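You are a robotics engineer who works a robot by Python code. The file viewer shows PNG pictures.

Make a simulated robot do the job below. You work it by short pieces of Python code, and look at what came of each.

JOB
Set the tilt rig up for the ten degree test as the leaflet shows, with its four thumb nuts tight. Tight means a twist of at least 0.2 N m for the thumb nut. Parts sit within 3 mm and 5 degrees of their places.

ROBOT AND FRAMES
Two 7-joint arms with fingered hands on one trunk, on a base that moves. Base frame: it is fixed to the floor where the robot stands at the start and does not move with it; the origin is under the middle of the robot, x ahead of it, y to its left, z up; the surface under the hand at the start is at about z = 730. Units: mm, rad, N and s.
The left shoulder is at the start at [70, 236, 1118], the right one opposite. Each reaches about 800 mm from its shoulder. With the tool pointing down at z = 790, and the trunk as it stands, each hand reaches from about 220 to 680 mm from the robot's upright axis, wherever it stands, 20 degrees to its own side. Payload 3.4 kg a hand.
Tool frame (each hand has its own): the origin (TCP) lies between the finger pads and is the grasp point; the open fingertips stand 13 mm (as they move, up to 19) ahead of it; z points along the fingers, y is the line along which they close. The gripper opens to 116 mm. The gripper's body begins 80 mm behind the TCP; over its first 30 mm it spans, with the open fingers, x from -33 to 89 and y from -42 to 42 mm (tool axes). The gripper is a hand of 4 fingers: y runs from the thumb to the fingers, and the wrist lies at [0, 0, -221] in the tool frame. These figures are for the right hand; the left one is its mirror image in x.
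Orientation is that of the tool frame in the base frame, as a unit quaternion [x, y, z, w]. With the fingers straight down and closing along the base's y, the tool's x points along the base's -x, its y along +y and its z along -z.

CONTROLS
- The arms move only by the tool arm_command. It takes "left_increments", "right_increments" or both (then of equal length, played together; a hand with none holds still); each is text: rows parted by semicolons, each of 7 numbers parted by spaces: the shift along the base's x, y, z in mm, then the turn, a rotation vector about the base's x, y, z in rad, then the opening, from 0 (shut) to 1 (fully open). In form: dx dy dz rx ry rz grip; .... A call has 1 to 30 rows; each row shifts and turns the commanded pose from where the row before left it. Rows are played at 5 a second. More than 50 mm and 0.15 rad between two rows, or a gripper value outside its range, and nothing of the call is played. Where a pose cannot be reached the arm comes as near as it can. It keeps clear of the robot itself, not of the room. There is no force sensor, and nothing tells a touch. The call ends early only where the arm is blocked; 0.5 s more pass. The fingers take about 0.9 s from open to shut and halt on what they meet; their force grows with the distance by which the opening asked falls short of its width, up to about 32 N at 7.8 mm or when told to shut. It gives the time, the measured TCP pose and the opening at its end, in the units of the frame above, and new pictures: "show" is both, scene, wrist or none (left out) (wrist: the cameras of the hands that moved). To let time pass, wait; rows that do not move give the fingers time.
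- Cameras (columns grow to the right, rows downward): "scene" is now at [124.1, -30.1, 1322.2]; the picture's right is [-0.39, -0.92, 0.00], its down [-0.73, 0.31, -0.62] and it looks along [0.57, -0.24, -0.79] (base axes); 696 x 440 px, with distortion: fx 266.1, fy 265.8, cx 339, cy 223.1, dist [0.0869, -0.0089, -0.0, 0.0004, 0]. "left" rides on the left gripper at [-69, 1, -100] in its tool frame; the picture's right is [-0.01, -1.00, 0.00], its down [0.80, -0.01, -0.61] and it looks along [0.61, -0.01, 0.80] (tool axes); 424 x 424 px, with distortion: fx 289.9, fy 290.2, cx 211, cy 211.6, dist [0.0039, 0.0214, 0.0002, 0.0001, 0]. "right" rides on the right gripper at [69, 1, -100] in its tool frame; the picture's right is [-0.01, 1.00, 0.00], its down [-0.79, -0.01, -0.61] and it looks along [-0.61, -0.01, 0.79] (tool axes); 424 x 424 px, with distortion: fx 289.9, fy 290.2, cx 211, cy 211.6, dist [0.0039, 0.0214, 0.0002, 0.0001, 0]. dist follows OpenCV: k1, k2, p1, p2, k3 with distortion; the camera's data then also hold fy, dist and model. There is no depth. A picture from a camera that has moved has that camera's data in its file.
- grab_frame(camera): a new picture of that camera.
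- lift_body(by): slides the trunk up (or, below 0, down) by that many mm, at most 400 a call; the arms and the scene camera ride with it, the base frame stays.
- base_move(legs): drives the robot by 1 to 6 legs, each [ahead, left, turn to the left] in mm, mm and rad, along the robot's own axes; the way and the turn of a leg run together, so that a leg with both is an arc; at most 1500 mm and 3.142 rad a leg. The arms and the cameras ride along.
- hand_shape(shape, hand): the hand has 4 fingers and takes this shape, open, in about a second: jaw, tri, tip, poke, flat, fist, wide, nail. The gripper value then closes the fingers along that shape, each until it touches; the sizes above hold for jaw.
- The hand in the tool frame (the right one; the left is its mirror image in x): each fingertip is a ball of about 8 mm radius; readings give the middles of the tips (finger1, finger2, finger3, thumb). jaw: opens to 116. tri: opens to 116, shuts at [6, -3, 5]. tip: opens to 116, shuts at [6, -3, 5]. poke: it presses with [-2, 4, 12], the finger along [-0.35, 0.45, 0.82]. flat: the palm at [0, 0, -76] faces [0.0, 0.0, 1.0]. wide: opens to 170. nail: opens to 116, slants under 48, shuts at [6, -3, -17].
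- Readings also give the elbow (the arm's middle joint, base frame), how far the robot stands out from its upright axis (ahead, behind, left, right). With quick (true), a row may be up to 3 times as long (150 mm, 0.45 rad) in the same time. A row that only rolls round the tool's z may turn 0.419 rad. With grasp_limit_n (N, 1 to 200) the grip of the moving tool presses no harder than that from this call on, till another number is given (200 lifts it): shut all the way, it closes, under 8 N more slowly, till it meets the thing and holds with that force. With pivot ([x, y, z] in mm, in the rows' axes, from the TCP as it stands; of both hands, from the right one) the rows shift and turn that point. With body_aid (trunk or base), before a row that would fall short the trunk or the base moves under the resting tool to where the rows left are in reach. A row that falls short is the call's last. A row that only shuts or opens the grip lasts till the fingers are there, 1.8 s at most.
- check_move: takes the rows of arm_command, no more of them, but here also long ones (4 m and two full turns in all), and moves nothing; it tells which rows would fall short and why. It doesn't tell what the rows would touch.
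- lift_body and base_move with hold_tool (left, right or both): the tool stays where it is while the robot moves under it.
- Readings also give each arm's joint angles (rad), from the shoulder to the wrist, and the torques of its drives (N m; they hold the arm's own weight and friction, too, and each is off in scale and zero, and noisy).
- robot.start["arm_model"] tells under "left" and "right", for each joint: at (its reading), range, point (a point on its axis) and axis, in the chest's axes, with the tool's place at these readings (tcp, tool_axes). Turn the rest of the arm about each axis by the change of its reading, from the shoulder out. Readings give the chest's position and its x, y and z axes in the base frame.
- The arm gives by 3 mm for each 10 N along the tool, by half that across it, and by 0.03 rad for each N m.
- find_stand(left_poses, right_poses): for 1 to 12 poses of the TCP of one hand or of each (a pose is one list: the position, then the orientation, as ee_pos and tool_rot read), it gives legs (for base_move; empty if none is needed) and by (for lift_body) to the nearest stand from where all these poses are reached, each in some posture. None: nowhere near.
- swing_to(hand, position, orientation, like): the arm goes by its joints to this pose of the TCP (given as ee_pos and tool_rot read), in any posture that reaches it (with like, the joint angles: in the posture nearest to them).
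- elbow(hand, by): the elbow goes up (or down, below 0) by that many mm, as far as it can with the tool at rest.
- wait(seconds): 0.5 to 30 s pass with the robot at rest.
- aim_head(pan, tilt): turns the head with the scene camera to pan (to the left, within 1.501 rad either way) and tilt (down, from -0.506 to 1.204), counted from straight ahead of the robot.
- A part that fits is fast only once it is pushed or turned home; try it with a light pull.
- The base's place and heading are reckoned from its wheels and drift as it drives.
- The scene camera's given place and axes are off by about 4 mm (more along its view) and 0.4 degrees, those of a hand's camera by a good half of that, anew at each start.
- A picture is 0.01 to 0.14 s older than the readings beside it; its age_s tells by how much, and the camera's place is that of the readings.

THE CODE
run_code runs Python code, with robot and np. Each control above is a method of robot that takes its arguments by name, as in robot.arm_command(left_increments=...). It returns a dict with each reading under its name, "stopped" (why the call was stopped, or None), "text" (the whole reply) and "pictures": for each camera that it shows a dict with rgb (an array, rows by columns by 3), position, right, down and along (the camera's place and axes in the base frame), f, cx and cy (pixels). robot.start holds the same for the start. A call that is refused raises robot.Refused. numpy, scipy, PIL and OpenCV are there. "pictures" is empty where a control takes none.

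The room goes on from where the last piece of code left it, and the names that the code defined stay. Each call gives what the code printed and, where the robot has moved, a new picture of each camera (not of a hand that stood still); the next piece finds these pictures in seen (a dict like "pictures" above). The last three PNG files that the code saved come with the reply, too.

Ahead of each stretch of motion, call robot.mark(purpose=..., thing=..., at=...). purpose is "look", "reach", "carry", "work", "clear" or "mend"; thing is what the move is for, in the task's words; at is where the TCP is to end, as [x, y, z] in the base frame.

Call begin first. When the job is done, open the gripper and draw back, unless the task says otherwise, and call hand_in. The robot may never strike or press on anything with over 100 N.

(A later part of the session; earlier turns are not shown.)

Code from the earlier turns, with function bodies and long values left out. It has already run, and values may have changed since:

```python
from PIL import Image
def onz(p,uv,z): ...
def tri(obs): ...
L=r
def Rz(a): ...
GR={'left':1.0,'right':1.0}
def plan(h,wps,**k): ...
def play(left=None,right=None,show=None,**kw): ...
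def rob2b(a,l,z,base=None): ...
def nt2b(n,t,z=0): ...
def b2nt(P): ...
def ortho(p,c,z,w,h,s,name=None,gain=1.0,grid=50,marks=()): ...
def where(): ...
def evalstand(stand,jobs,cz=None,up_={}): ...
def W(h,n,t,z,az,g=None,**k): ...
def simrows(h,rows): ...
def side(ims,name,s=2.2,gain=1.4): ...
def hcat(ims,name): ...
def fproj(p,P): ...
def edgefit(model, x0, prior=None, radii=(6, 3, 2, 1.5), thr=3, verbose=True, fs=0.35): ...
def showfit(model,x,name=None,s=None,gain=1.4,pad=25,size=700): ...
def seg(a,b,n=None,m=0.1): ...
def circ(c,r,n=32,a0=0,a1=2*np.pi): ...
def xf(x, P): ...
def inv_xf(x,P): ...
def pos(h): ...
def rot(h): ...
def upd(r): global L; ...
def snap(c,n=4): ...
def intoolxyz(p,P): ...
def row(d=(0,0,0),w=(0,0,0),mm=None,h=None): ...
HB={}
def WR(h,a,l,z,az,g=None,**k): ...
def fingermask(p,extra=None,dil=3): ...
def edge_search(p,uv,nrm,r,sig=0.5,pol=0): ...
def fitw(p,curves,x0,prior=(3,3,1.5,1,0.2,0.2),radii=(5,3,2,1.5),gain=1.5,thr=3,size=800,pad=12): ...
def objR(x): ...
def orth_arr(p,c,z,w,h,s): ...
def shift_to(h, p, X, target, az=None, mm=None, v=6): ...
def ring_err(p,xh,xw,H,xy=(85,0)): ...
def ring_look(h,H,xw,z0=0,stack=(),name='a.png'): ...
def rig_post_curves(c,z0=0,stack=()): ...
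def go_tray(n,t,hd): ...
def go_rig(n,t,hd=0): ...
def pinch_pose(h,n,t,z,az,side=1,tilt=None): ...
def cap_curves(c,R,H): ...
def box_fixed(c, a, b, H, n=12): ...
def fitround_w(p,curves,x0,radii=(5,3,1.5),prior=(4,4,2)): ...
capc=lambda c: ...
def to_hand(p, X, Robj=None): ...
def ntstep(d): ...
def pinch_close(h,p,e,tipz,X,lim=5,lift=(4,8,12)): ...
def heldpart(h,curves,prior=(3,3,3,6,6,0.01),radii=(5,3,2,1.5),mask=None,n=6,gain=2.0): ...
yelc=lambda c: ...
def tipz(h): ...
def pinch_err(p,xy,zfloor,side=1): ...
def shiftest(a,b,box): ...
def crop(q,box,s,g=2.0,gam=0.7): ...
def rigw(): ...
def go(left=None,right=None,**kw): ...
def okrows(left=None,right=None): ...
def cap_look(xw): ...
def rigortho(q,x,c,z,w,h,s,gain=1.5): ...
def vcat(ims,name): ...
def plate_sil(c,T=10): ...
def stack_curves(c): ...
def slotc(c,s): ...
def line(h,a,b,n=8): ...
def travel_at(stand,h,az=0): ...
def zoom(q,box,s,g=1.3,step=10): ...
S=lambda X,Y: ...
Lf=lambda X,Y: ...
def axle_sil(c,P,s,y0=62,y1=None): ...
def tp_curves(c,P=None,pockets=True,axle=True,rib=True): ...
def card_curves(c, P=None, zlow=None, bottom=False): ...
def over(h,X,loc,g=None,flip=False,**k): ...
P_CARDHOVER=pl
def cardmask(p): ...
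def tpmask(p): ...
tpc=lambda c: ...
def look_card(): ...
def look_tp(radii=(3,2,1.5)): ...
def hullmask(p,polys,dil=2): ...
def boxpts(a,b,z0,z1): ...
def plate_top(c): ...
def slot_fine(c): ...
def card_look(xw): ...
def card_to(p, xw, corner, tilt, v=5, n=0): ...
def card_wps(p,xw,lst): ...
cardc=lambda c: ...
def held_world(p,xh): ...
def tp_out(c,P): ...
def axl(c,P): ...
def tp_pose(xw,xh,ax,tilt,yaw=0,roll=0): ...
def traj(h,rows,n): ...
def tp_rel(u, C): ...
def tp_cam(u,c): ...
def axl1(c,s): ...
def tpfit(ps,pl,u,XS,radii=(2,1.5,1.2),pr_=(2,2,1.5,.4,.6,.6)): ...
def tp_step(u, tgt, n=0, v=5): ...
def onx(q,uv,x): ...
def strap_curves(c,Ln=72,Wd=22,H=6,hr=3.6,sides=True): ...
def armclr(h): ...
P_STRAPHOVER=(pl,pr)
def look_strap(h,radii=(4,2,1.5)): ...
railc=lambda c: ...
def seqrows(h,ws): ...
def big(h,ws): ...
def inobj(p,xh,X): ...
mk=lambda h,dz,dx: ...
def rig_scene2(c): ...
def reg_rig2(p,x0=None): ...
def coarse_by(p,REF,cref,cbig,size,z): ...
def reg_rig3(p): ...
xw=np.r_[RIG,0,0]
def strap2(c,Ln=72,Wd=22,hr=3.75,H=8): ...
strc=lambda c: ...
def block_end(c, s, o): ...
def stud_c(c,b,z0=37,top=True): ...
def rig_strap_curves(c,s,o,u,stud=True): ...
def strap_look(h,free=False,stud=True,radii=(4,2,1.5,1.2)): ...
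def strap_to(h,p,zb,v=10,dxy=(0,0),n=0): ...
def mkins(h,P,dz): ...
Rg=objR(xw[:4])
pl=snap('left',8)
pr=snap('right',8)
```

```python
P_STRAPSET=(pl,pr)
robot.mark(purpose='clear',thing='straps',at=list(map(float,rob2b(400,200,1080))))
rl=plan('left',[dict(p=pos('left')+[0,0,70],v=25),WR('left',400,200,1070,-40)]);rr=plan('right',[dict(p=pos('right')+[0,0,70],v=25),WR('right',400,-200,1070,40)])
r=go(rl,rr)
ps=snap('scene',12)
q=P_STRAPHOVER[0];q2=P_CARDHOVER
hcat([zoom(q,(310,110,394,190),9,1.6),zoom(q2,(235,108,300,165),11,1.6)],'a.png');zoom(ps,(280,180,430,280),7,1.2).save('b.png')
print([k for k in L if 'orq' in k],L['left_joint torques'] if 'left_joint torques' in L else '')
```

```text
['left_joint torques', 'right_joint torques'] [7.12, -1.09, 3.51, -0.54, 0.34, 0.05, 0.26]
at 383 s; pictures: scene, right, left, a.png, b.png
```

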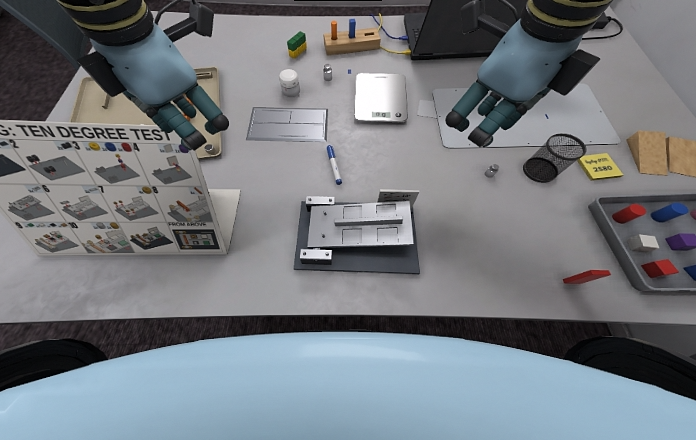

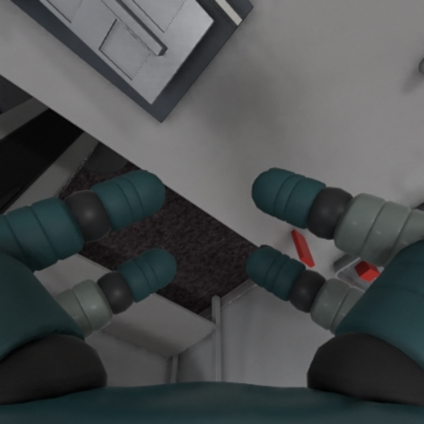

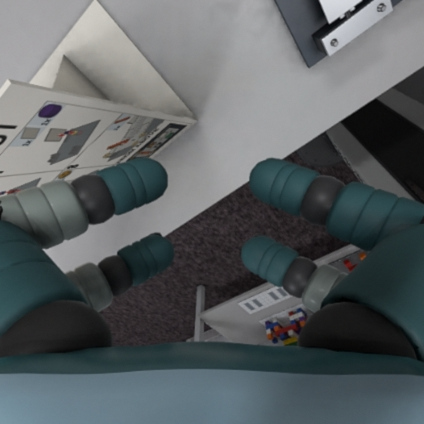

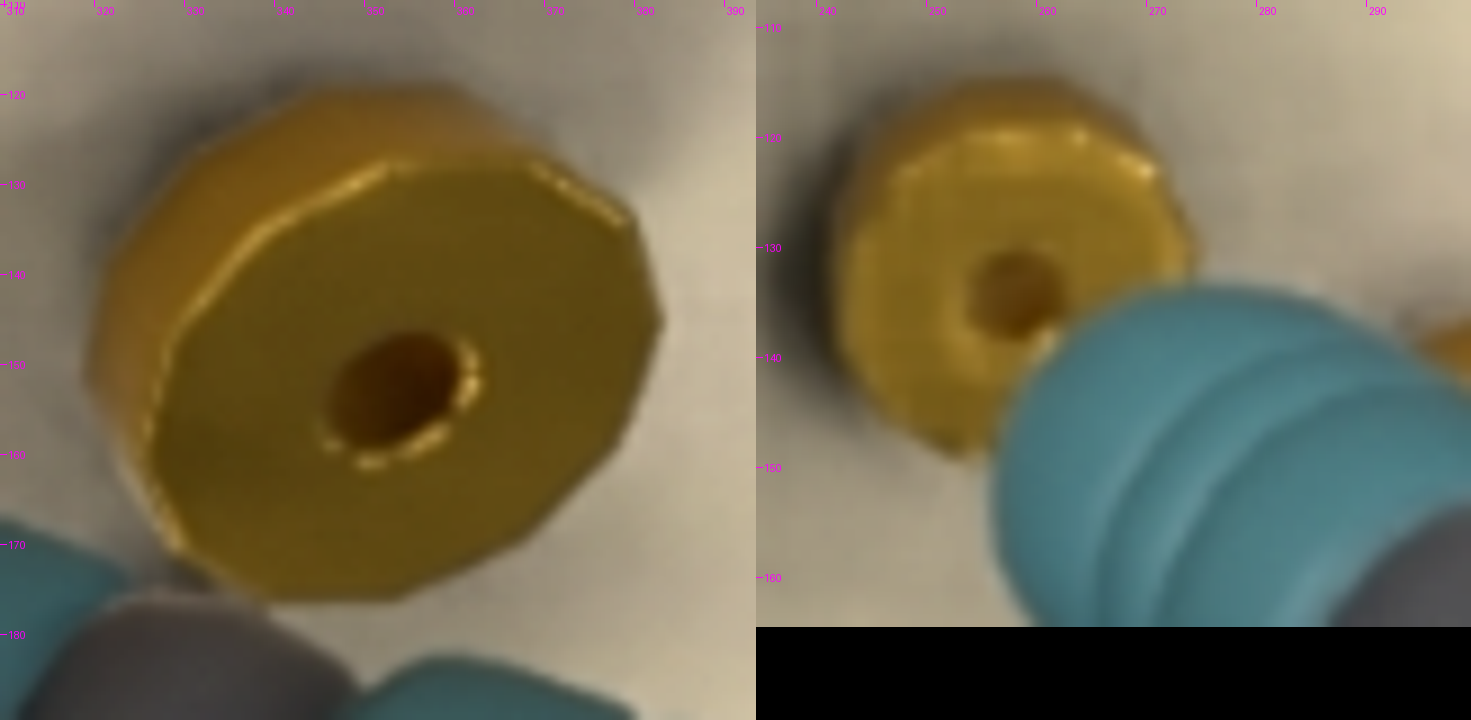

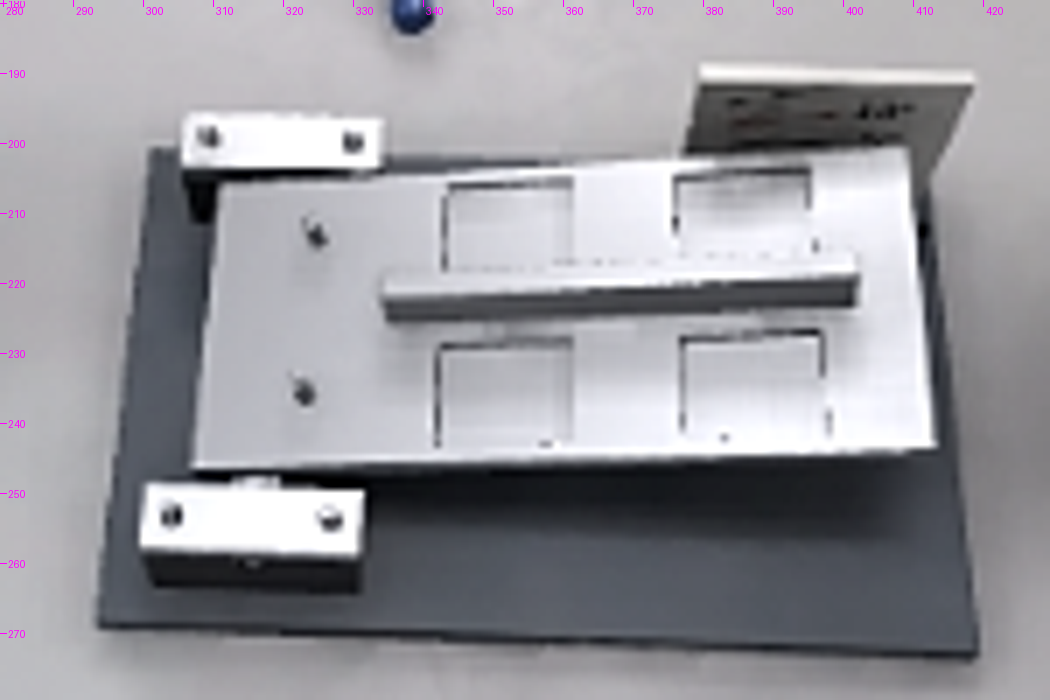

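```python
NUT=dict(R=13.8,H=9,r=3.3)
def nut_curves(c,R=None,H=None,r=None,bottom=True):
    R=R or NUT['R'];H=H or NUT['H'];r=r or NUT['r'];V=[np.array([R*np.cos(a),R*np.sin(a),0]) for a in np.arange(13)*np.pi/6];out=[circ([0,0,0],r,20)]
    for i in range(12):
        out.append(seg(V[i],V[i+1],5,0.18));m=(V[i]+V[i+1])/2;d=(c-m)[:2]
        if bottom and d@m[:2]/np.linalg.norm(d)/np.linalg.norm(m)>0.35: out.append(seg(V[i]-[0,0,H],V[i+1]-[0,0,H],5,0.18))
    return out
q=P_STRAPHOVER[0];zt=738.9-8+14.5
c=b2nt(onz(q,[(353.3,152.6)],zt)[0]);v=b2nt(onz(q,[(383,145.3)],zt)[0])-c;print(c,np.linalg.norm(v))
def model(x):
    X=np.r_[x[0],x[1],zt,x[2],0,0];return [(q,xf(X,C)) for C in nut_curves(inv_xf(X,q['position']),*x[3:],bottom=True)[:NC]]
NC=100
X=np.r_[c[:2],np.degrees(np.arctan2(v[1],v[0]))%30]
cc=inv_xf(np.r_[X[:2],zt,X[2],0,0],q['position'])
def model(x):
    X=np.r_[x[0],x[1],zt,x[2],0,0];return [(q,xf(X,C)) for C in nut_curves(cc,*x[3:])]
x=edgefit(model,np.r_[X,14,9,3.3],prior=[2,2,5,1,3,1],radii=(4,2,1.5,1.2),thr=1.5);showfit(model,x,'a.png',gain=1.6,size=800,pad=8)
```

```text
[1022.04  264.32  745.4 ] 12.91391090170747
fit [1022.2   264.41   21.04   13.23    9.35    3.26] sd [0.05 0.05 1.29 0.04 0.2  0.06] n 99 / 100 med 0.15 inl 0.9
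at 383 s; pictures: a.png
```

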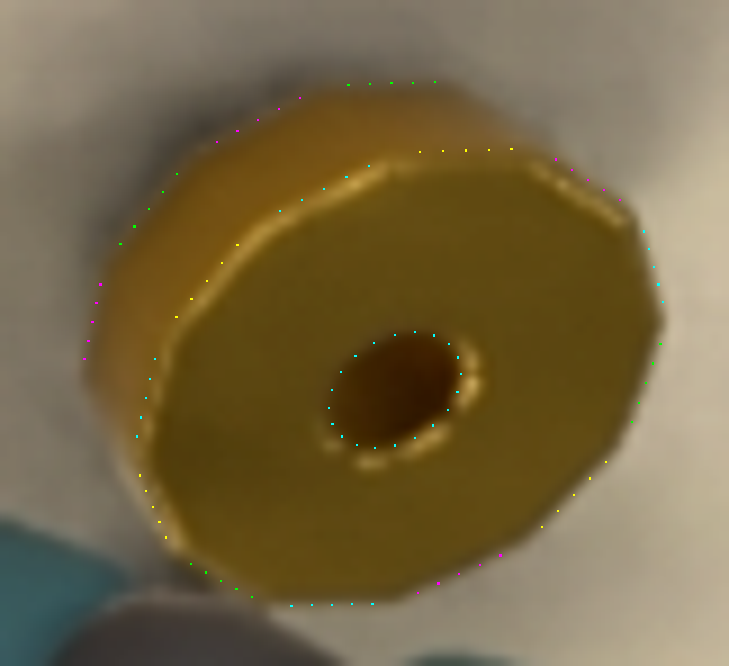

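```python
NUT.update(R=13.3,H=9.4,r=3.26)
RREF=orth_arr(ps,(500,-267),741,400,280,1.0)
st=(1000,745,-93)
evalstand(st,[('left',line('left',travel_at(st,'left',-40),W('left',1080,291,748,-90))),('right',line('right',travel_at(st,'right',40),W('right',925,308,748,-86)))])
robot.mark(purpose='reach',thing='thumb nuts',at=list(map(float,nt2b(1080,291,748))))
ps=go_tray(1008,750,-93)
ps=snap('scene',16)
ortho(ps,(1010,295),747,160,260,5,'a.png',grid=20)
```

```text
(1000, 745, -93) 
    left err 0.0/0.000 clr 407 q [ 1.22  0.51 -1.78  1.55 -1.89  1.2  -0.39] elb [1329.  421. 1088.]
    right err 0.0/0.000 clr 72 q [ 1.34  0.33 -1.95  1.49 -1.77  1.11 -0.44] elb [ 684.  432. 1109.]
match 0.97 1.7999999999999998
reg PSI -0.4231 ORG [-160.7    84.18    0.  ] res [0. 0. 0.]
robot [986.47 755.28 -91.78]
at 392 s; pictures: scene, right, left, a.png
```

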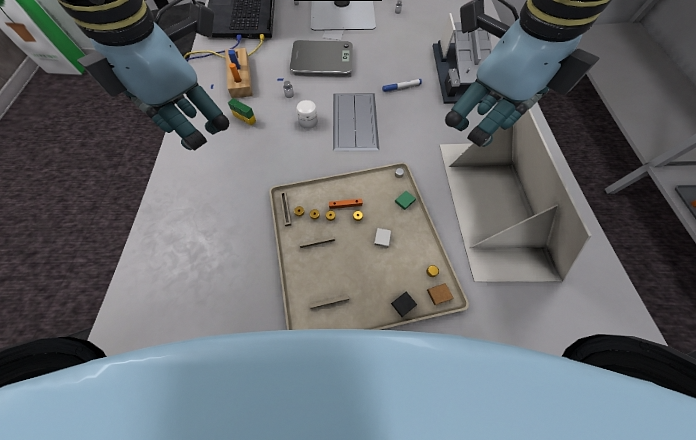

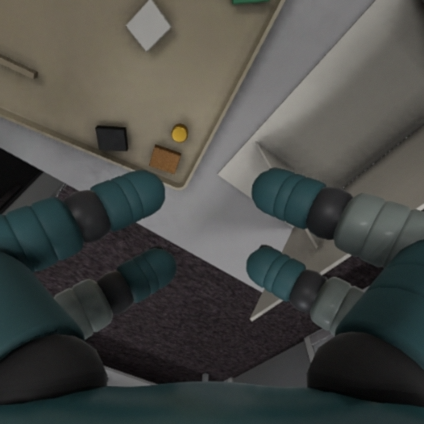

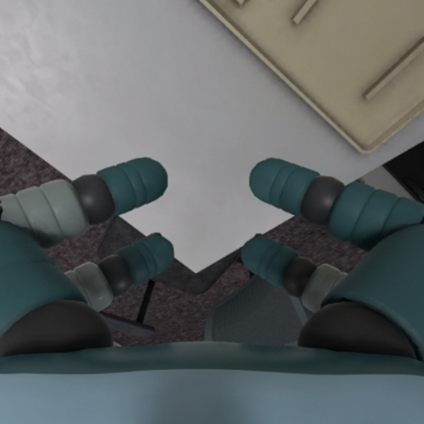

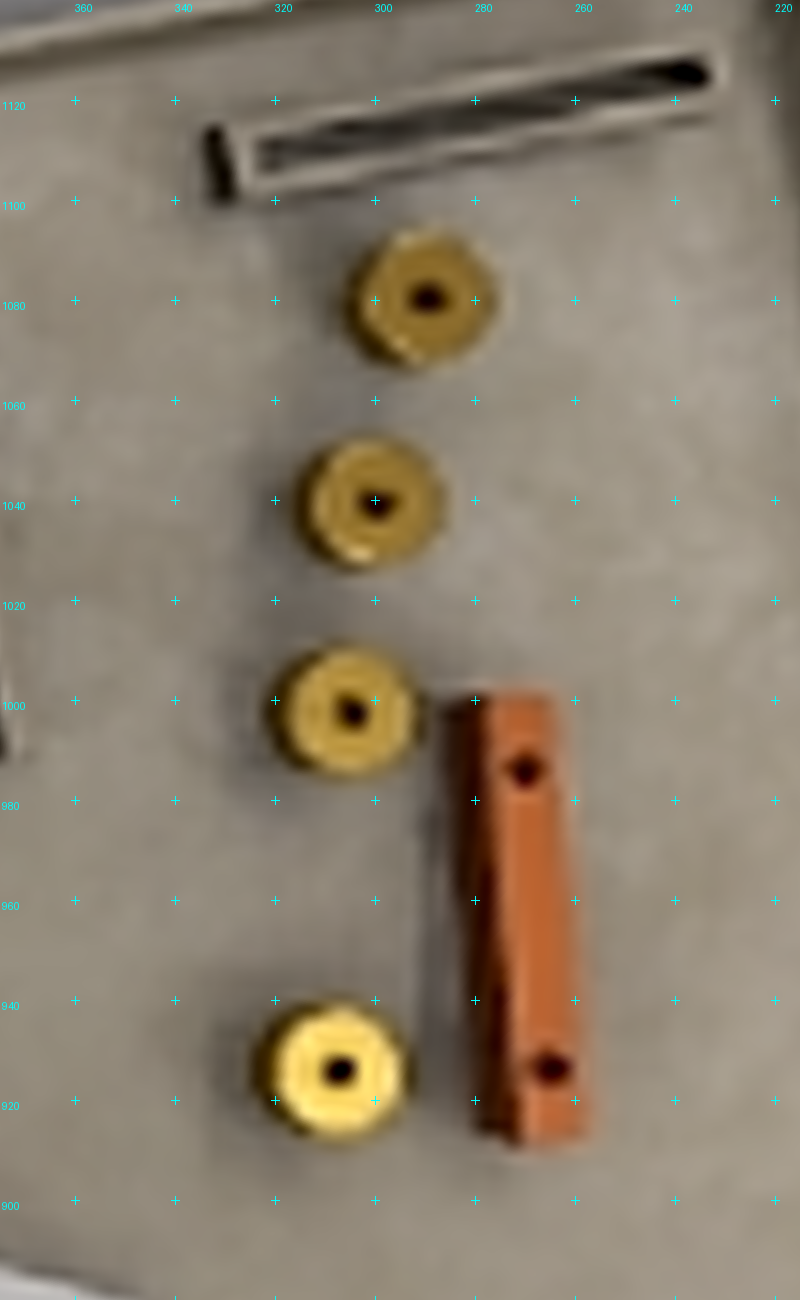

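```python
NP={1:(1080.4,289.5),2:(1039.5,299.5),3:(997.6,304.5),4:(926,307)}
def fingerpts(y0,zc):
    o=[]
    for sx in(1,-1):
        for sy in(1,-1):
            for f in np.linspace(0,1,5): o.append([sx*19,sy*(y0+9.5*f),zc+14.3*f,8.0+0.3*f])
            for f in np.linspace(.2,1,5): o.append([sx*19,sy*(y0+9.5+20*f),zc+14.3+20.5*f,9])
    return np.array(o)
def d_cyl(P,c,R,H): return np.hypot(np.maximum(np.hypot(P[:,0]-c[0],P[:,1]-c[1])-R,0),np.maximum(P[:,2]-H,0))
def d_box(P,c,az,a,b,H):
    Q=Rz(-np.radians(az)).apply(P-[c[0],c[1],0]);return np.linalg.norm(np.maximum(np.c_[np.abs(Q[:,0])-a,np.abs(Q[:,1])-b,Q[:,2]-H],0),axis=1)
def cage_clear(k,az,y0,others,zc=10.4):
    F=fingerpts(y0,zc);P=Rz(np.radians(az)).apply(F[:,:3])+[*NP[k],0]
    d=[d_cyl(P,NP[j],13.5,14.6) for j in others]+[d_box(P,(956.3,268.3),4.9,45.5,7.2,16),d_box(P,(1117,278),-79,51.5,8,13),d_box(P,(1032.5,377.5),11,45,4,12)]
    return (np.min(d,0)-F[:,3]).min()
for k,oth in ((1,[2,3]),(2,[3]),(2,[1,3]),(3,[2]),(3,[]),(4,[3])):
    print(k,oth,[(az,round(cage_clear(k,az,15.5,oth),1)) for az in range(-180,0,12)])
```

```text
1 [2, 3] [(-180, np.float64(-4.3)), (-168, np.float64(-2.6)), (-156, np.float64(-5.2)), (-144, np.float64(-6.7)), (-132, np.float64(-7.1)), (-120, np.float64(-7.1)), (-108, np.float64(-6.8)), (-96, np.float64(-4.8)), (-84, np.float64(-2.2)), (-72, np.float64(-4.4)), (-60, np.float64(-5.5)), (-48, np.float64(-6.9)), (-36, np.float64(-7.1)), (-24, np.float64(-7.1)), (-12, np.float64(-6.5))]
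2 [3] [(-180, np.float64(3.7)), (-168, np.float64(-0.5)), (-156, np.float64(-3.9)), (-144, np.float64(-5.5)), (-132, np.float64(-4.7)), (-120, np.float64(-2.2)), (-108, np.float64(2.2)), (-96, np.float64(6.5)), (-84, np.float64(1.6)), (-72, np.float64(-2.7)), (-60, np.float64(-4.9)), (-48, np.float64(-5.4)), (-36, np.float64(-3.5)), (-24, np.float64(0.0)), (-12, np.float64(4.3))]
2 [1, 3] [(-180, np.float64(1.1)), (-168, np.float64(-2.6)), (-156, np.float64(-5.2)), (-144, np.float64(-5.5)), (-132, np.float64(-4.7)), (-120, np.float64(-2.2)), (-108, np.float64(2.2)), (-96, np.float64(3.5)), (-84, np.float64(-1.0)), (-72, np.float64(-4.4)), (-60, np.float64(-5.5)), (-48, np.float64(-5.4)), (-36, np.float64(-3.5)), (-24, np.float64(0.0)), (-12, np.float64(4.3))]
3 [2] [(-180, np.float64(-1.5)), (-168, np.float64(-4.9)), (-156, np.float64(-6.6)), (-144, np.float64(-7.9)), (-132, np.float64(-8.1)), (-120, np.float64(-6.9)), (-108, np.float64(-2.1)), (-96, np.float64(1.6)), (-84, np.float64(-2.1)), (-72, np.float64(-5.4)), (-60, np.float64(-7.5)), (-48, np.float64(-8.1)), (-36, np.float64(-6.7)), (-24, np.float64(-2.4)), (-12, np.float64(2.3))]
3 [] [(-180, np.float64(-1.5)), (-168, np.float64(-4.9)), (-156, np.float64(-6.6)), (-144, np.float64(-7.9)), (-132, np.float64(-8.1)), (-120, np.float64(-6.9)), (-108, np.float64(-2.1)), (-96, np.float64(1.6)), (-84, np.float64(-2.1)), (-72, np.float64(-5.4)), (-60, np.float64(-7.5)), (-48, np.float64(-8.1)), (-36, np.float64(-6.7)), (-24, np.float64(-2.4)), (-12, np.float64(2.3))]
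4 [3] [(-180, np.float64(2.8)), (-168, np.float64(2.3)), (-156, np.float64(-0.1)), (-144, np.float64(-1.2)), (-132, np.float64(-1.8)), (-120, np.float64(-1.2)), (-108, np.float64(0.6)), (-96, np.float64(3.4)), (-84, np.float64(6.5)), (-72, np.float64(2.8)), (-60, np.float64(0.1)), (-48, np.float64(-1.4)), (-36, np.float64(-1.8)), (-24, np.float64(-1.1)), (-12, np.float64(0.3))]
at 392 s; pictures: none, as the robot has not moved
```

```python
r=upd(robot.hand_shape(shape='jaw',hand='left'));r=upd(robot.hand_shape(shape='jaw',hand='right'));GR['left']=GR['right']=1.0
wl=W('left',*NP[2],775,-99,g=16);wr=W('right',860,330,900,-84,g=16)
rl=plan('left',[dict(wl,p=wl['p']+[0,0,60]),dict(wl,v=25)]);rr=plan('right',[dict(wr,v=28)])
o=simrows('right',rr)
robot.mark(purpose='reach',thing='thumb nuts',at=list(map(float,nt2b(*NP[2],748))))
r=go(rl,rr);print(L['left_fingertips'],armclr('right'))
pl=snap('left',12);pr=snap('right',12);side([pl,pr],'b.png',gain=1.3)
```

```text
right rows 9 err 0.0/0.000 clr 119 q [ 1.65  0.66 -1.85  1.9  -1.58  1.33 -0.47] elb [ 595.  463. 1193.]
[[-18.6, 16.0, 5.0], [19.6, 15.7, 4.3], [18.9, -15.9, 4.9], [-18.8, -15.8, 4.3]] 133
at 398 s; pictures: scene, right, left, b.png
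```

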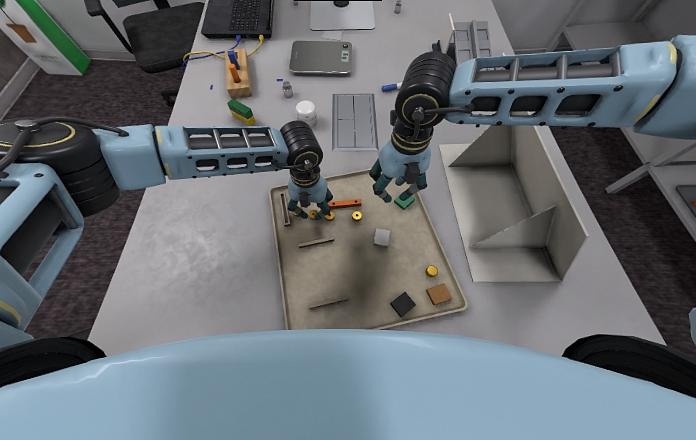

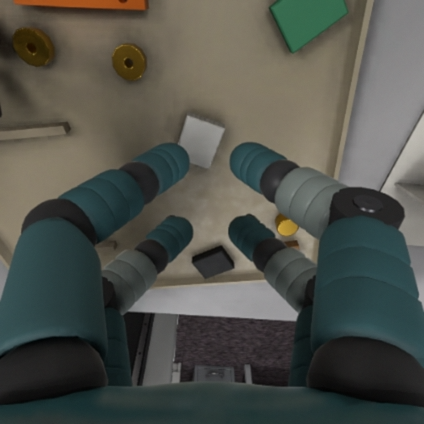

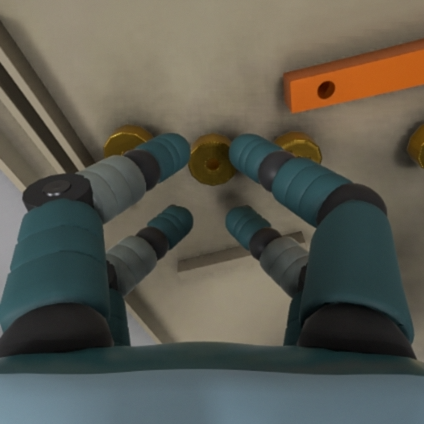

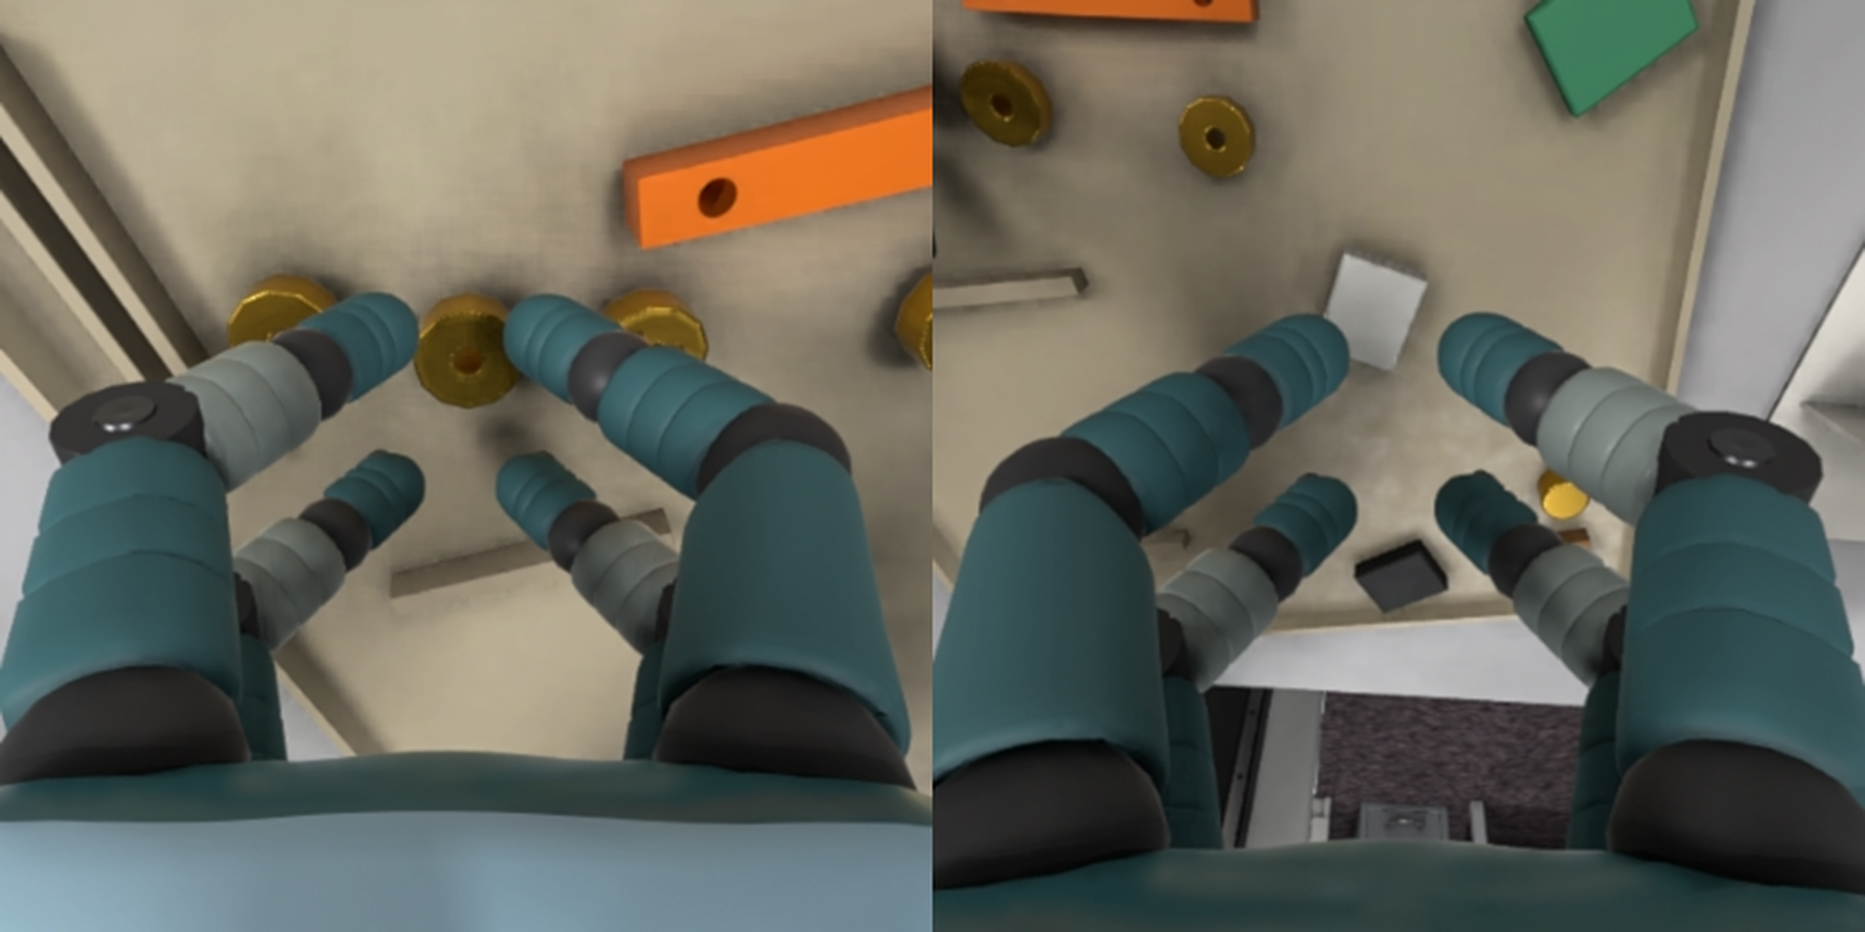

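```python
def px(q,n,t,z): return fproj(q,[nt2b(n,t,z)])[0]
for k,q,uv in ((2,pl,(467.5/2.2-.5,361/2.2-.5)),(3,pr,(68.5/2.2-.5,107.5/2.2-.5)),(4,pr,(282.5/2.2-.5,139/2.2-.5))):
    X,e=tri([(q,uv),(ps,px(ps,*NP[k],747))]);print(k,b2nt(X).round(1),np.round(e,2))
X,e=tri([(pl,(717.5/2.2-.5,197.5/2.2-.5)),(ps,px(ps,986.3,270,747))]);print('bar',b2nt(X).round(1))
def nutfit_w(p,X,prior=(2,2,1.2,8,.05,.05),show=True):
    best=None;X=np.r_[X[:3],0,0,0]
    import io,contextlib
    with contextlib.redirect_stdout(io.StringIO()):
        rc=lambda c:[circ([0,0,0],13.1,36),circ([0,0,0],NUT['r'],16)]
        X,_=fitw(p,rc,X,prior=(3,3,1.0,.01,.01,.01),radii=(6,4,2),thr=1.5)
    for ph in np.arange(0,30,2.5):
        Xp=X.copy();Xp[3]=ph;cs=nut_curves(inv_xf(Xp,p['position']),bottom=False)[1:];s=0
        for C in cs:
            uv=fproj(p,xf(Xp,C));t_=np.gradient(uv,axis=0);t_/=np.linalg.norm(t_,axis=1,keepdims=True);off,g=edge_search(p,uv,np.c_[t_[:,1],-t_[:,0]],1.5);ij=np.clip(uv.round().astype(int),0,423);w=~p['mask'][ij[:,1],ij[:,0]]
            if w.all(): s+=np.minimum(np.abs(off-off.mean()),.5).sum()
        if best is None or s<best[0]: best=(s,Xp)
    cc=inv_xf(best[1],p['position'])
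    return fitw(p,lambda c:nut_curves(cc),best[1],prior=prior,radii=(2,1.5,1.2),thr=1.5,gain=1.5)
pl['mask']=fingermask(pl,dil=2);XN,im=nutfit_w(pl,np.r_[NP[2],746]);hcat([im],'a.png')
```

```text
2 [1039.3  300.   747.9] [0.3  0.06]
3 [996.4 306.1 748. ] [2.6  0.56]
4 [924.7 308.3 748.1] [2.19 0.59]
bar [986.1 271.3 749.3]
fit [1039.18  301.72  745.2    22.04   -0.      0.  ] sd [0.07 0.21 0.39 1.57 0.05 0.05] n 81 / 100 med 0.11 inl 0.81
at 398 s; pictures: a.png
```

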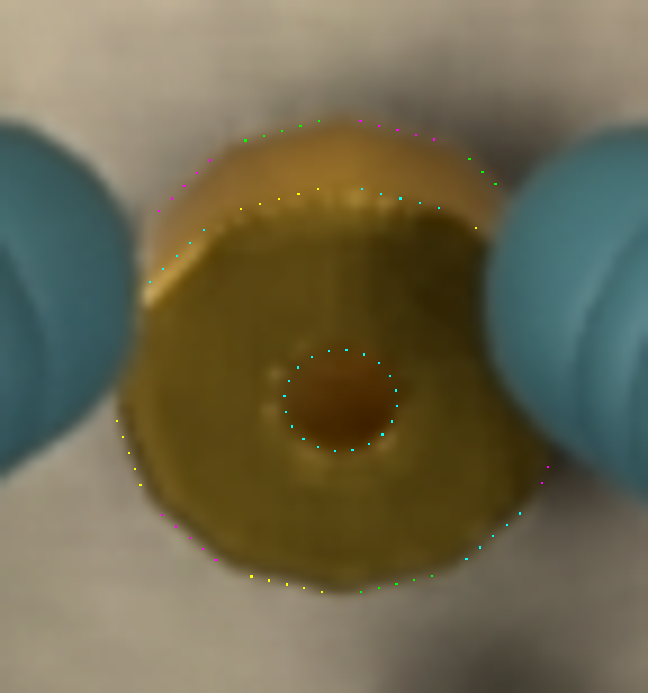

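```python
NUT.update(R=13.2,H=9.6,r=3.25,T=14.8)
XN,im=nutfit_w(pl,np.r_[NP[2],746.2])
Xn=nt2b(*XN[:3])
r=go(left=shift_to('left',pl,Xn,[0,0,1.5],az=-99,v=10))
pl=snap('left',12);pl['mask']=fingermask(pl,dil=2)
cc=inv_xf(XN,pl['position']);XN,im=fitw(pl,lambda c:nut_curves(cc),XN,prior=(2,2,1.2,3,.05,.05),radii=(5,3,2,1.5,1.2),thr=1.5)
HB['left']=to_hand(pl,nt2b(*XN[:3]),objR(XN));print(HB['left'],L['left_fingertips'])
hcat([im,zoom(pl,(110,110,310,270),4.5,1.4,20)],'a.png')
```

```text
fit [1039.15  301.46  745.75   21.96   -0.      0.  ] sd [0.07 0.21 0.39 1.55 0.05 0.05] n 81 / 100 med 0.12 inl 0.8
fit [1039.97  301.71  745.15   22.91   -0.     -0.  ] sd [0.06 0.2  0.31 1.31 0.05 0.05] n 93 / 100 med 0.25 inl 0.81
[ 1.56 -0.21  0.82  0.21 -0.19 58.03] [[-18.6, 16.0, 5.0], [19.6, 15.7, 4.3], [18.9, -15.9, 4.9], [-18.8, -15.8, 4.3]]
at 399 s; pictures: scene, left, a.png
```

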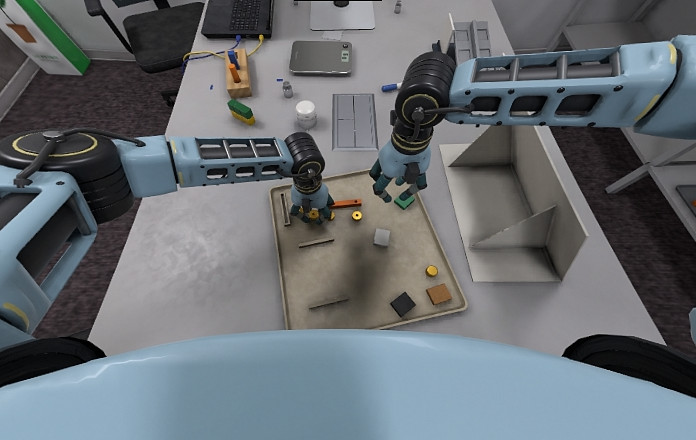

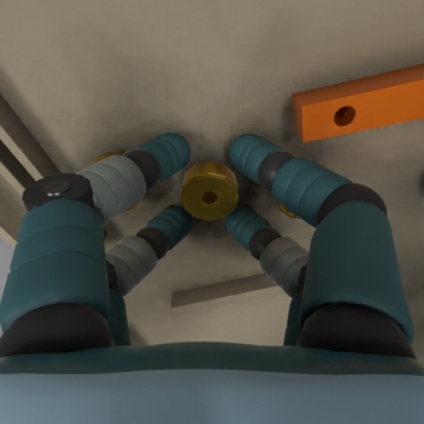

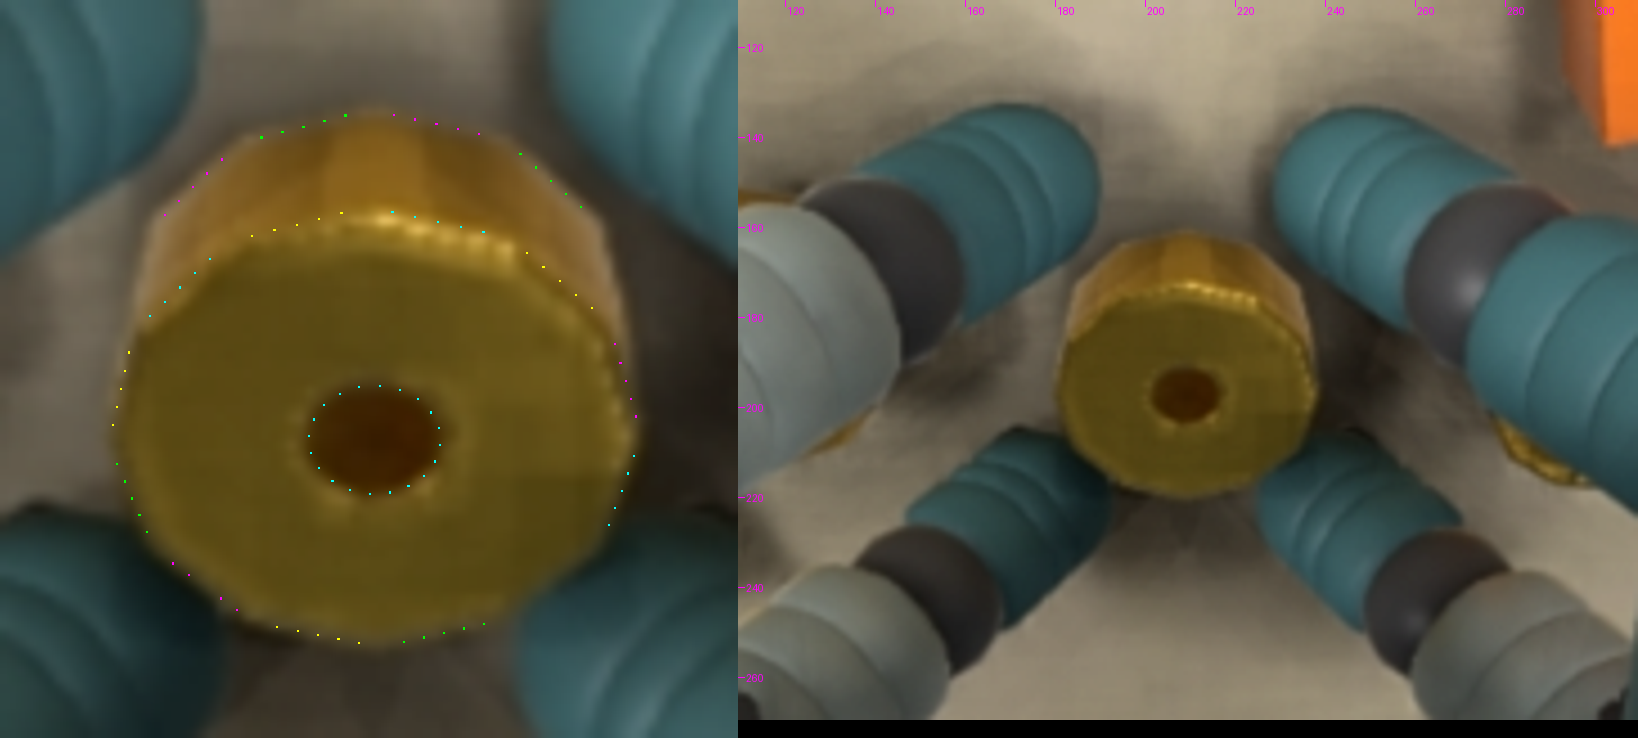

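```python
import inspect
where()
```

```text
at 399 s; pictures: none, as the robot has not moved
```

```python
print(where(), NUT, NP, HB, XN)
print(L['text'])
```

```text
[985.89 755.35 -91.78] {'R': 13.2, 'H': 9.6, 'r': 3.25, 'T': 14.8} {1: (1080.4, 289.5), 2: (1039.5, 299.5), 3: (997.6, 304.5), 4: (926, 307)} {'left': array([ 1.56, -0.21,  0.82,  0.21, -0.19, 58.03]), 'right': array([ -7.14,   0.21, -22.33,  -1.77,  -2.79,   0.41])} [1039.97  301.71  745.15   22.91   -0.     -0.  ]
clock: 399.1
left_ee_pos: [909.6, -69.0, 746.7]
left_tool_rot: [0.88, 0.476, 0.001, 0.0]
left_finger_gap: 15.9
left_shape: jaw
left_fingertips: [[-18.6, 16.0, 5.0], [19.6, 15.7, 4.3], [18.9, -15.9, 4.9], [-18.8, -15.8, 4.3]]
left_joint angles: [1.218, 0.377, -1.778, 1.45, -1.878, 1.21, -0.532]
left_joint torques: [9.03, -0.2, 3.49, 2.28, 0.18, -0.1, 0.26]
left_elbow: [1193.5, -54.0, 1085.5]
right_ee_pos: [757.8, 34.0, 896.9]
right_tool_rot: [-0.586, 0.81, 0.001, -0.001]
right_finger_gap: 14.8
right_shape: jaw
right_fingertips: [[18.9, 15.9, 4.7], [-19.4, 15.7, 5.2], [-18.6, -16.1, 5.4], [19.2, -16.0, 4.8]]
right_joint angles: [1.639, 0.677, -1.834, 1.915, -1.599, 1.346, -0.473]
right_joint torques: [11.83, 0.5, 6.18, -0.06, -0.03, -0.02, -0.03]
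right_elbow: [570.9, 267.8, 1191.1]
left joints allow a turn about the tool's z of: [2.443, -3.665]
trunk travel left (down, up): [-688.0, 252.0]
robot x, y, heading: [1048.4, 368.1, -2.025]
stands out: [551.0, 263.0, 380.0, 453.0]
chest position: [1051.0, 364.5, 1182.2]
chest axes: [[-0.4384, -0.8988, -0.003], [0.8988, -0.4384, 0.0003], [-0.0016, -0.0026, 1.0]]
head pan, tilt: [0.0, 1.1]
at 399 s; pictures: none, as the robot has not moved
```

```python
pl=snap('left',4)
Image.fromarray(pl['rgb']).resize((848,848),Image.LANCZOS).save('a.png')
```

```text
at 399 s; pictures: a.png
```

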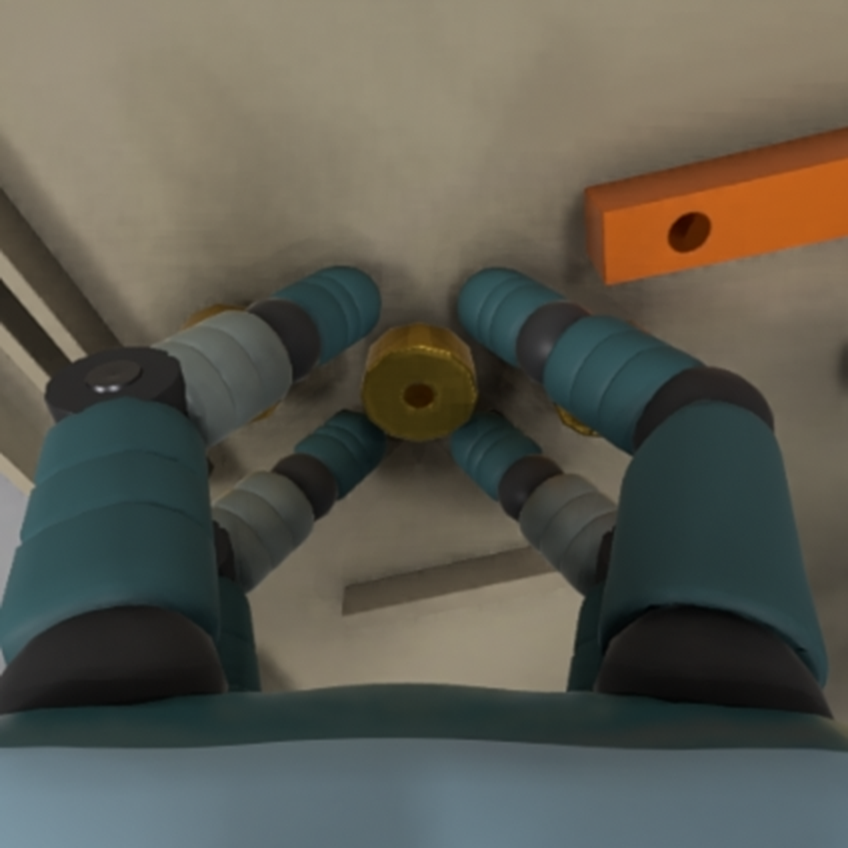

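```python
robot.mark(purpose="reach",thing="thumb nut",at=[float(v) for v in pos('left')])
d=rot('left').apply([1.3,-0.2,0]);d[2]=0
play(left=[row(d,mm=12,h='left'),row(mm=0,h='left')],grasp_limit_n=12)
print(L['left_finger_gap'],L['left_fingertips'],L['left_ee_pos'])
p1,im=heldpart('left',lambda c:nut_curves(c),prior=(2,2,1,2,2,6),radii=(3,2,1.5),gain=1.6)
hcat([zoom(p1,(140,110,290,260),5,1.6),im],'a.png')
```

```text
0.0 [[-18.9, 6.9, 4.0], [19.2, 6.4, 3.8], [18.2, -5.1, 5.0], [-17.5, -5.6, 4.5]] [909.7, -67.2, 746.4]
fit [ 1.36  0.89  1.5  -0.55  0.57 64.05] sd [0.32 0.06 0.45 0.98 1.13 1.91] n 47 / 100 med 0.13 inl 0.94
at 401 s; pictures: scene, left, a.png
```

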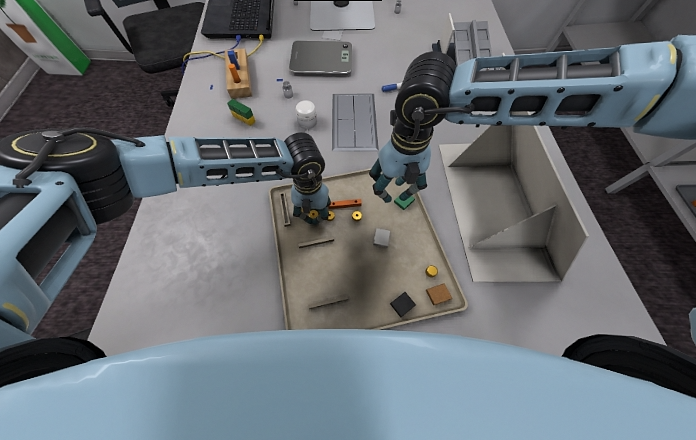

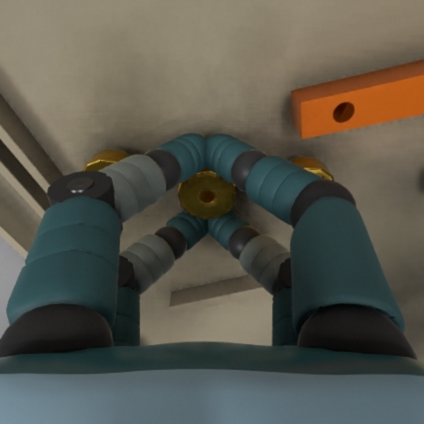

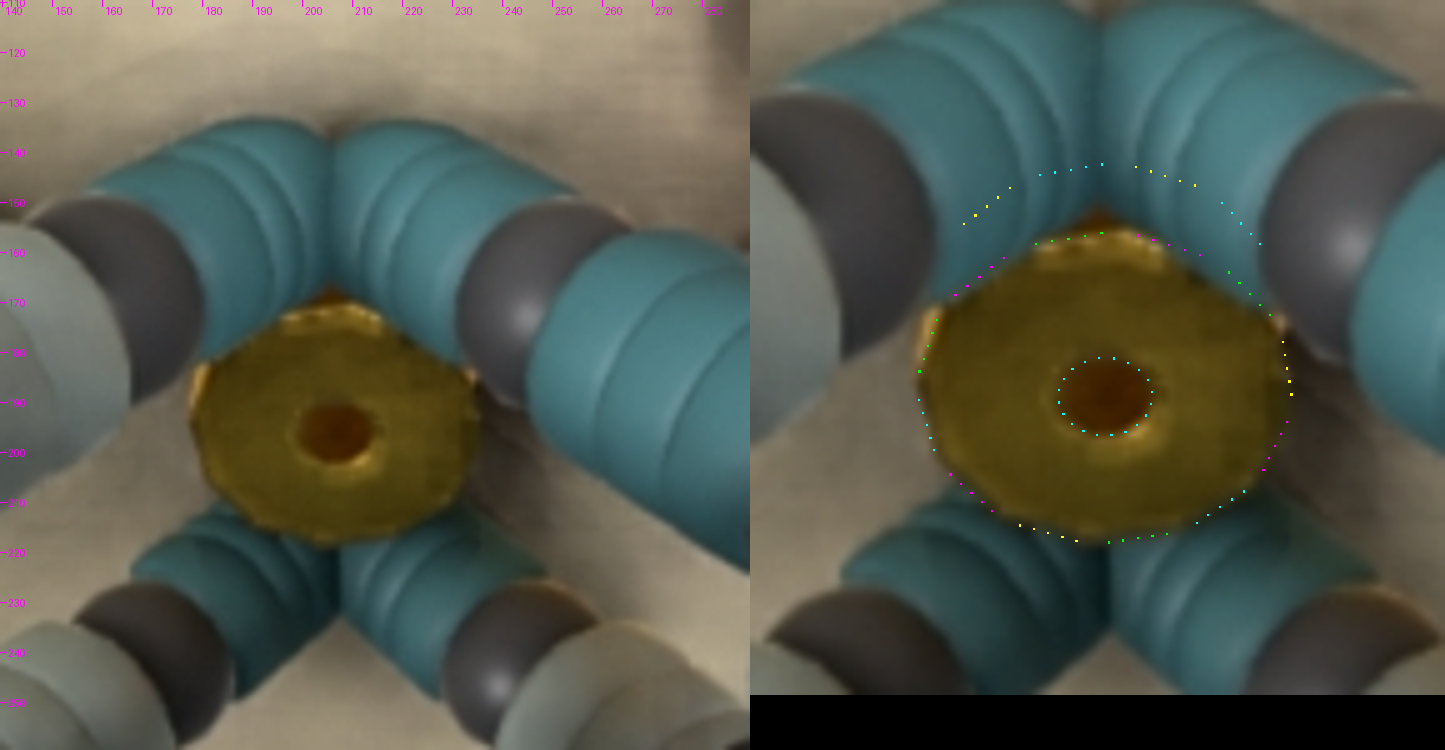

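```python
robot.mark(purpose="carry",thing="thumb nut",at=[float(v) for v in pos('left')+[0,0,18]])
play(left=[row((0,0,4),h='left'),row((0,0,7),h='left'),row((0,0,7),h='left')])
print(L['left_finger_gap'],L['left_fingertips'],L['left_ee_pos'])
p1,im=heldpart('left',lambda c:nut_curves(c),prior=(2,2,1,2,2,6),radii=(3,2,1.5),gain=1.6)
hcat([zoom(p1,(140,110,290,260),5,1.6),im],'a.png')
```

```text
0.0 [[-18.9, 6.9, 4.0], [19.2, 6.4, 3.8], [18.7, -5.2, 4.1], [-19.1, -3.4, 3.7]] [909.4, -66.5, 766.2]
fit [ 0.98  1.06  1.2  -0.17  0.05 66.31] sd [0.31 0.06 0.44 1.06 1.08 1.88] n 47 / 100 med 0.17 inl 0.91
at 402 s; pictures: scene, left, a.png
```

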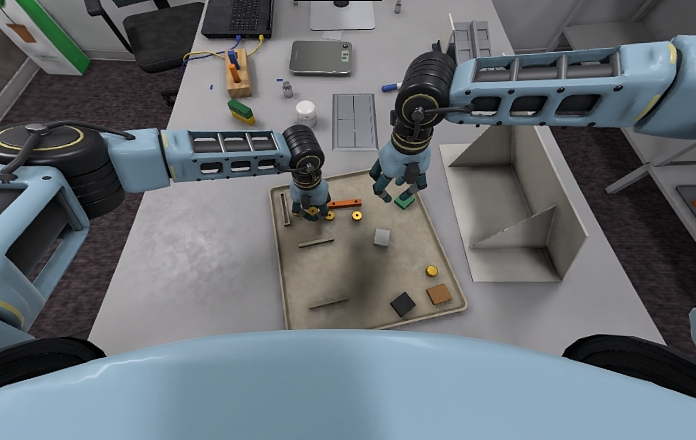

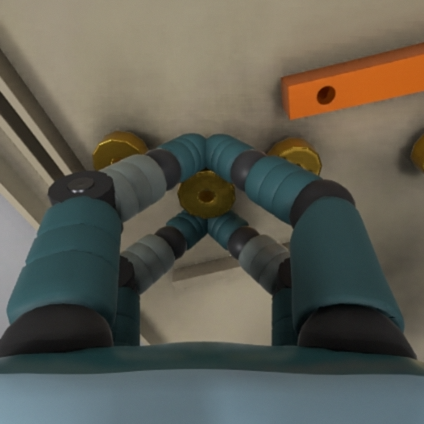

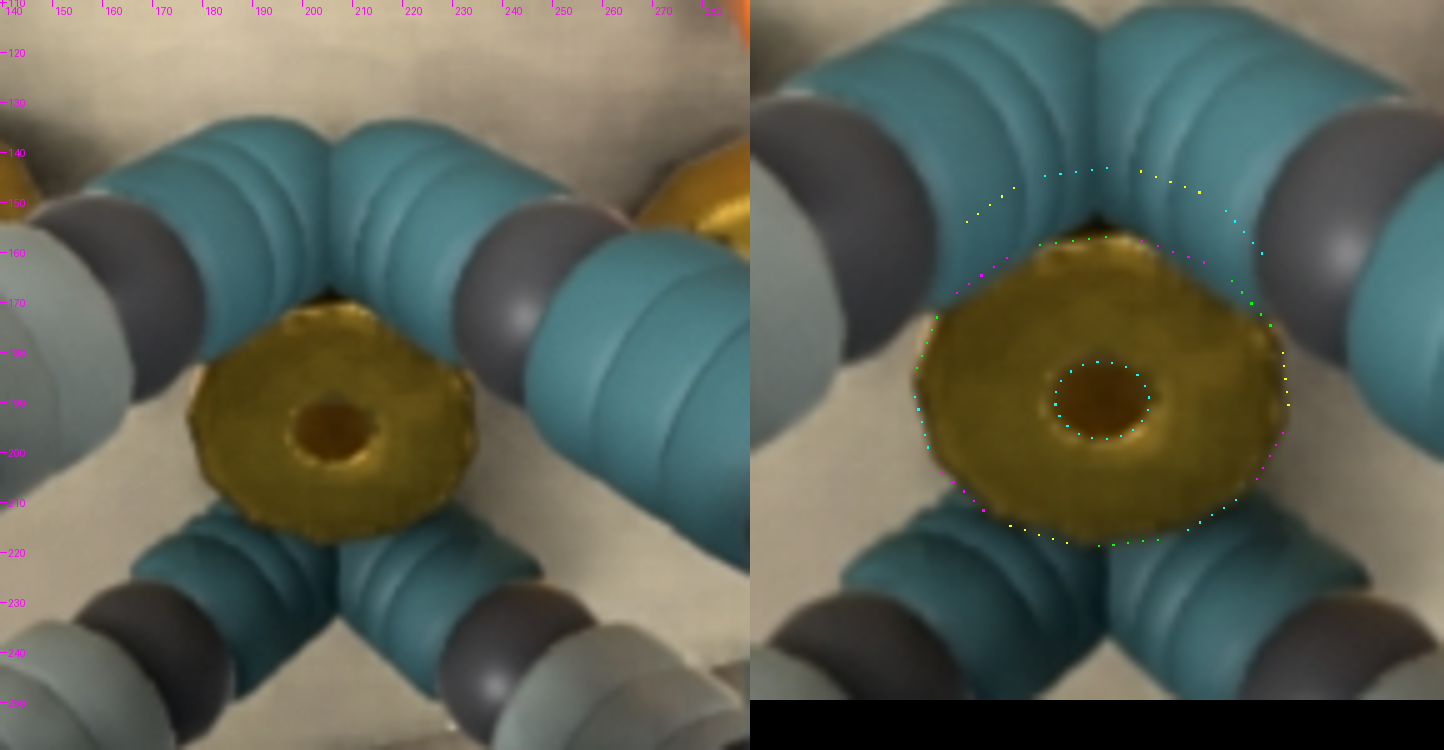

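```python
lp=b2nt(pos('left'))
rl=plan('left',[W('left',lp[0]+5,lp[1],830,-99,v=25),WR('left',400,200,1070,-7)],vmax=40)
tgt=W('right',926,307,772,-84,16,v=14)
rr=[row(h='right')]*4+plan('right',[W('right',922,309,820,-84,16),tgt],vmax=30)
simrows('left',rl);simrows('right',rr)
robot.mark(purpose="reach",thing="thumb nut",at=[float(v) for v in tgt['p']])
go(rl,rr)
pr=snap('right',6);pr['mask']=fingermask(pr,dil=3)
XN,im=nutfit_w(pr,np.r_[926,307,747,0])
print(intoolxyz(pr,xf(XN,[[0,0,0]])[0]))
hcat([Image.fromarray(pr['rgb']).resize((700,700)),im],'a.png')
```

```text
left rows 12 err 0.0/0.000 clr 365 q [ 1.75  0.99 -1.41  2.05 -1.34  1.79 -0.59] elb [1428.  500. 1218.]
right rows 13 err 0.0/0.000 clr 81 q [ 1.38  0.32 -1.92  1.49 -1.73  1.15 -0.47] elb [ 680.  432. 1122.]
fit [924.31 308.91 746.05  15.82  -0.     0.  ] sd [0.06 0.27 0.46 1.58 0.05 0.05] n 85 / 100 med 0.28 inl 0.72
[-3.8   2.68 27.93]
at 405 s; pictures: scene, right, left, a.png
```

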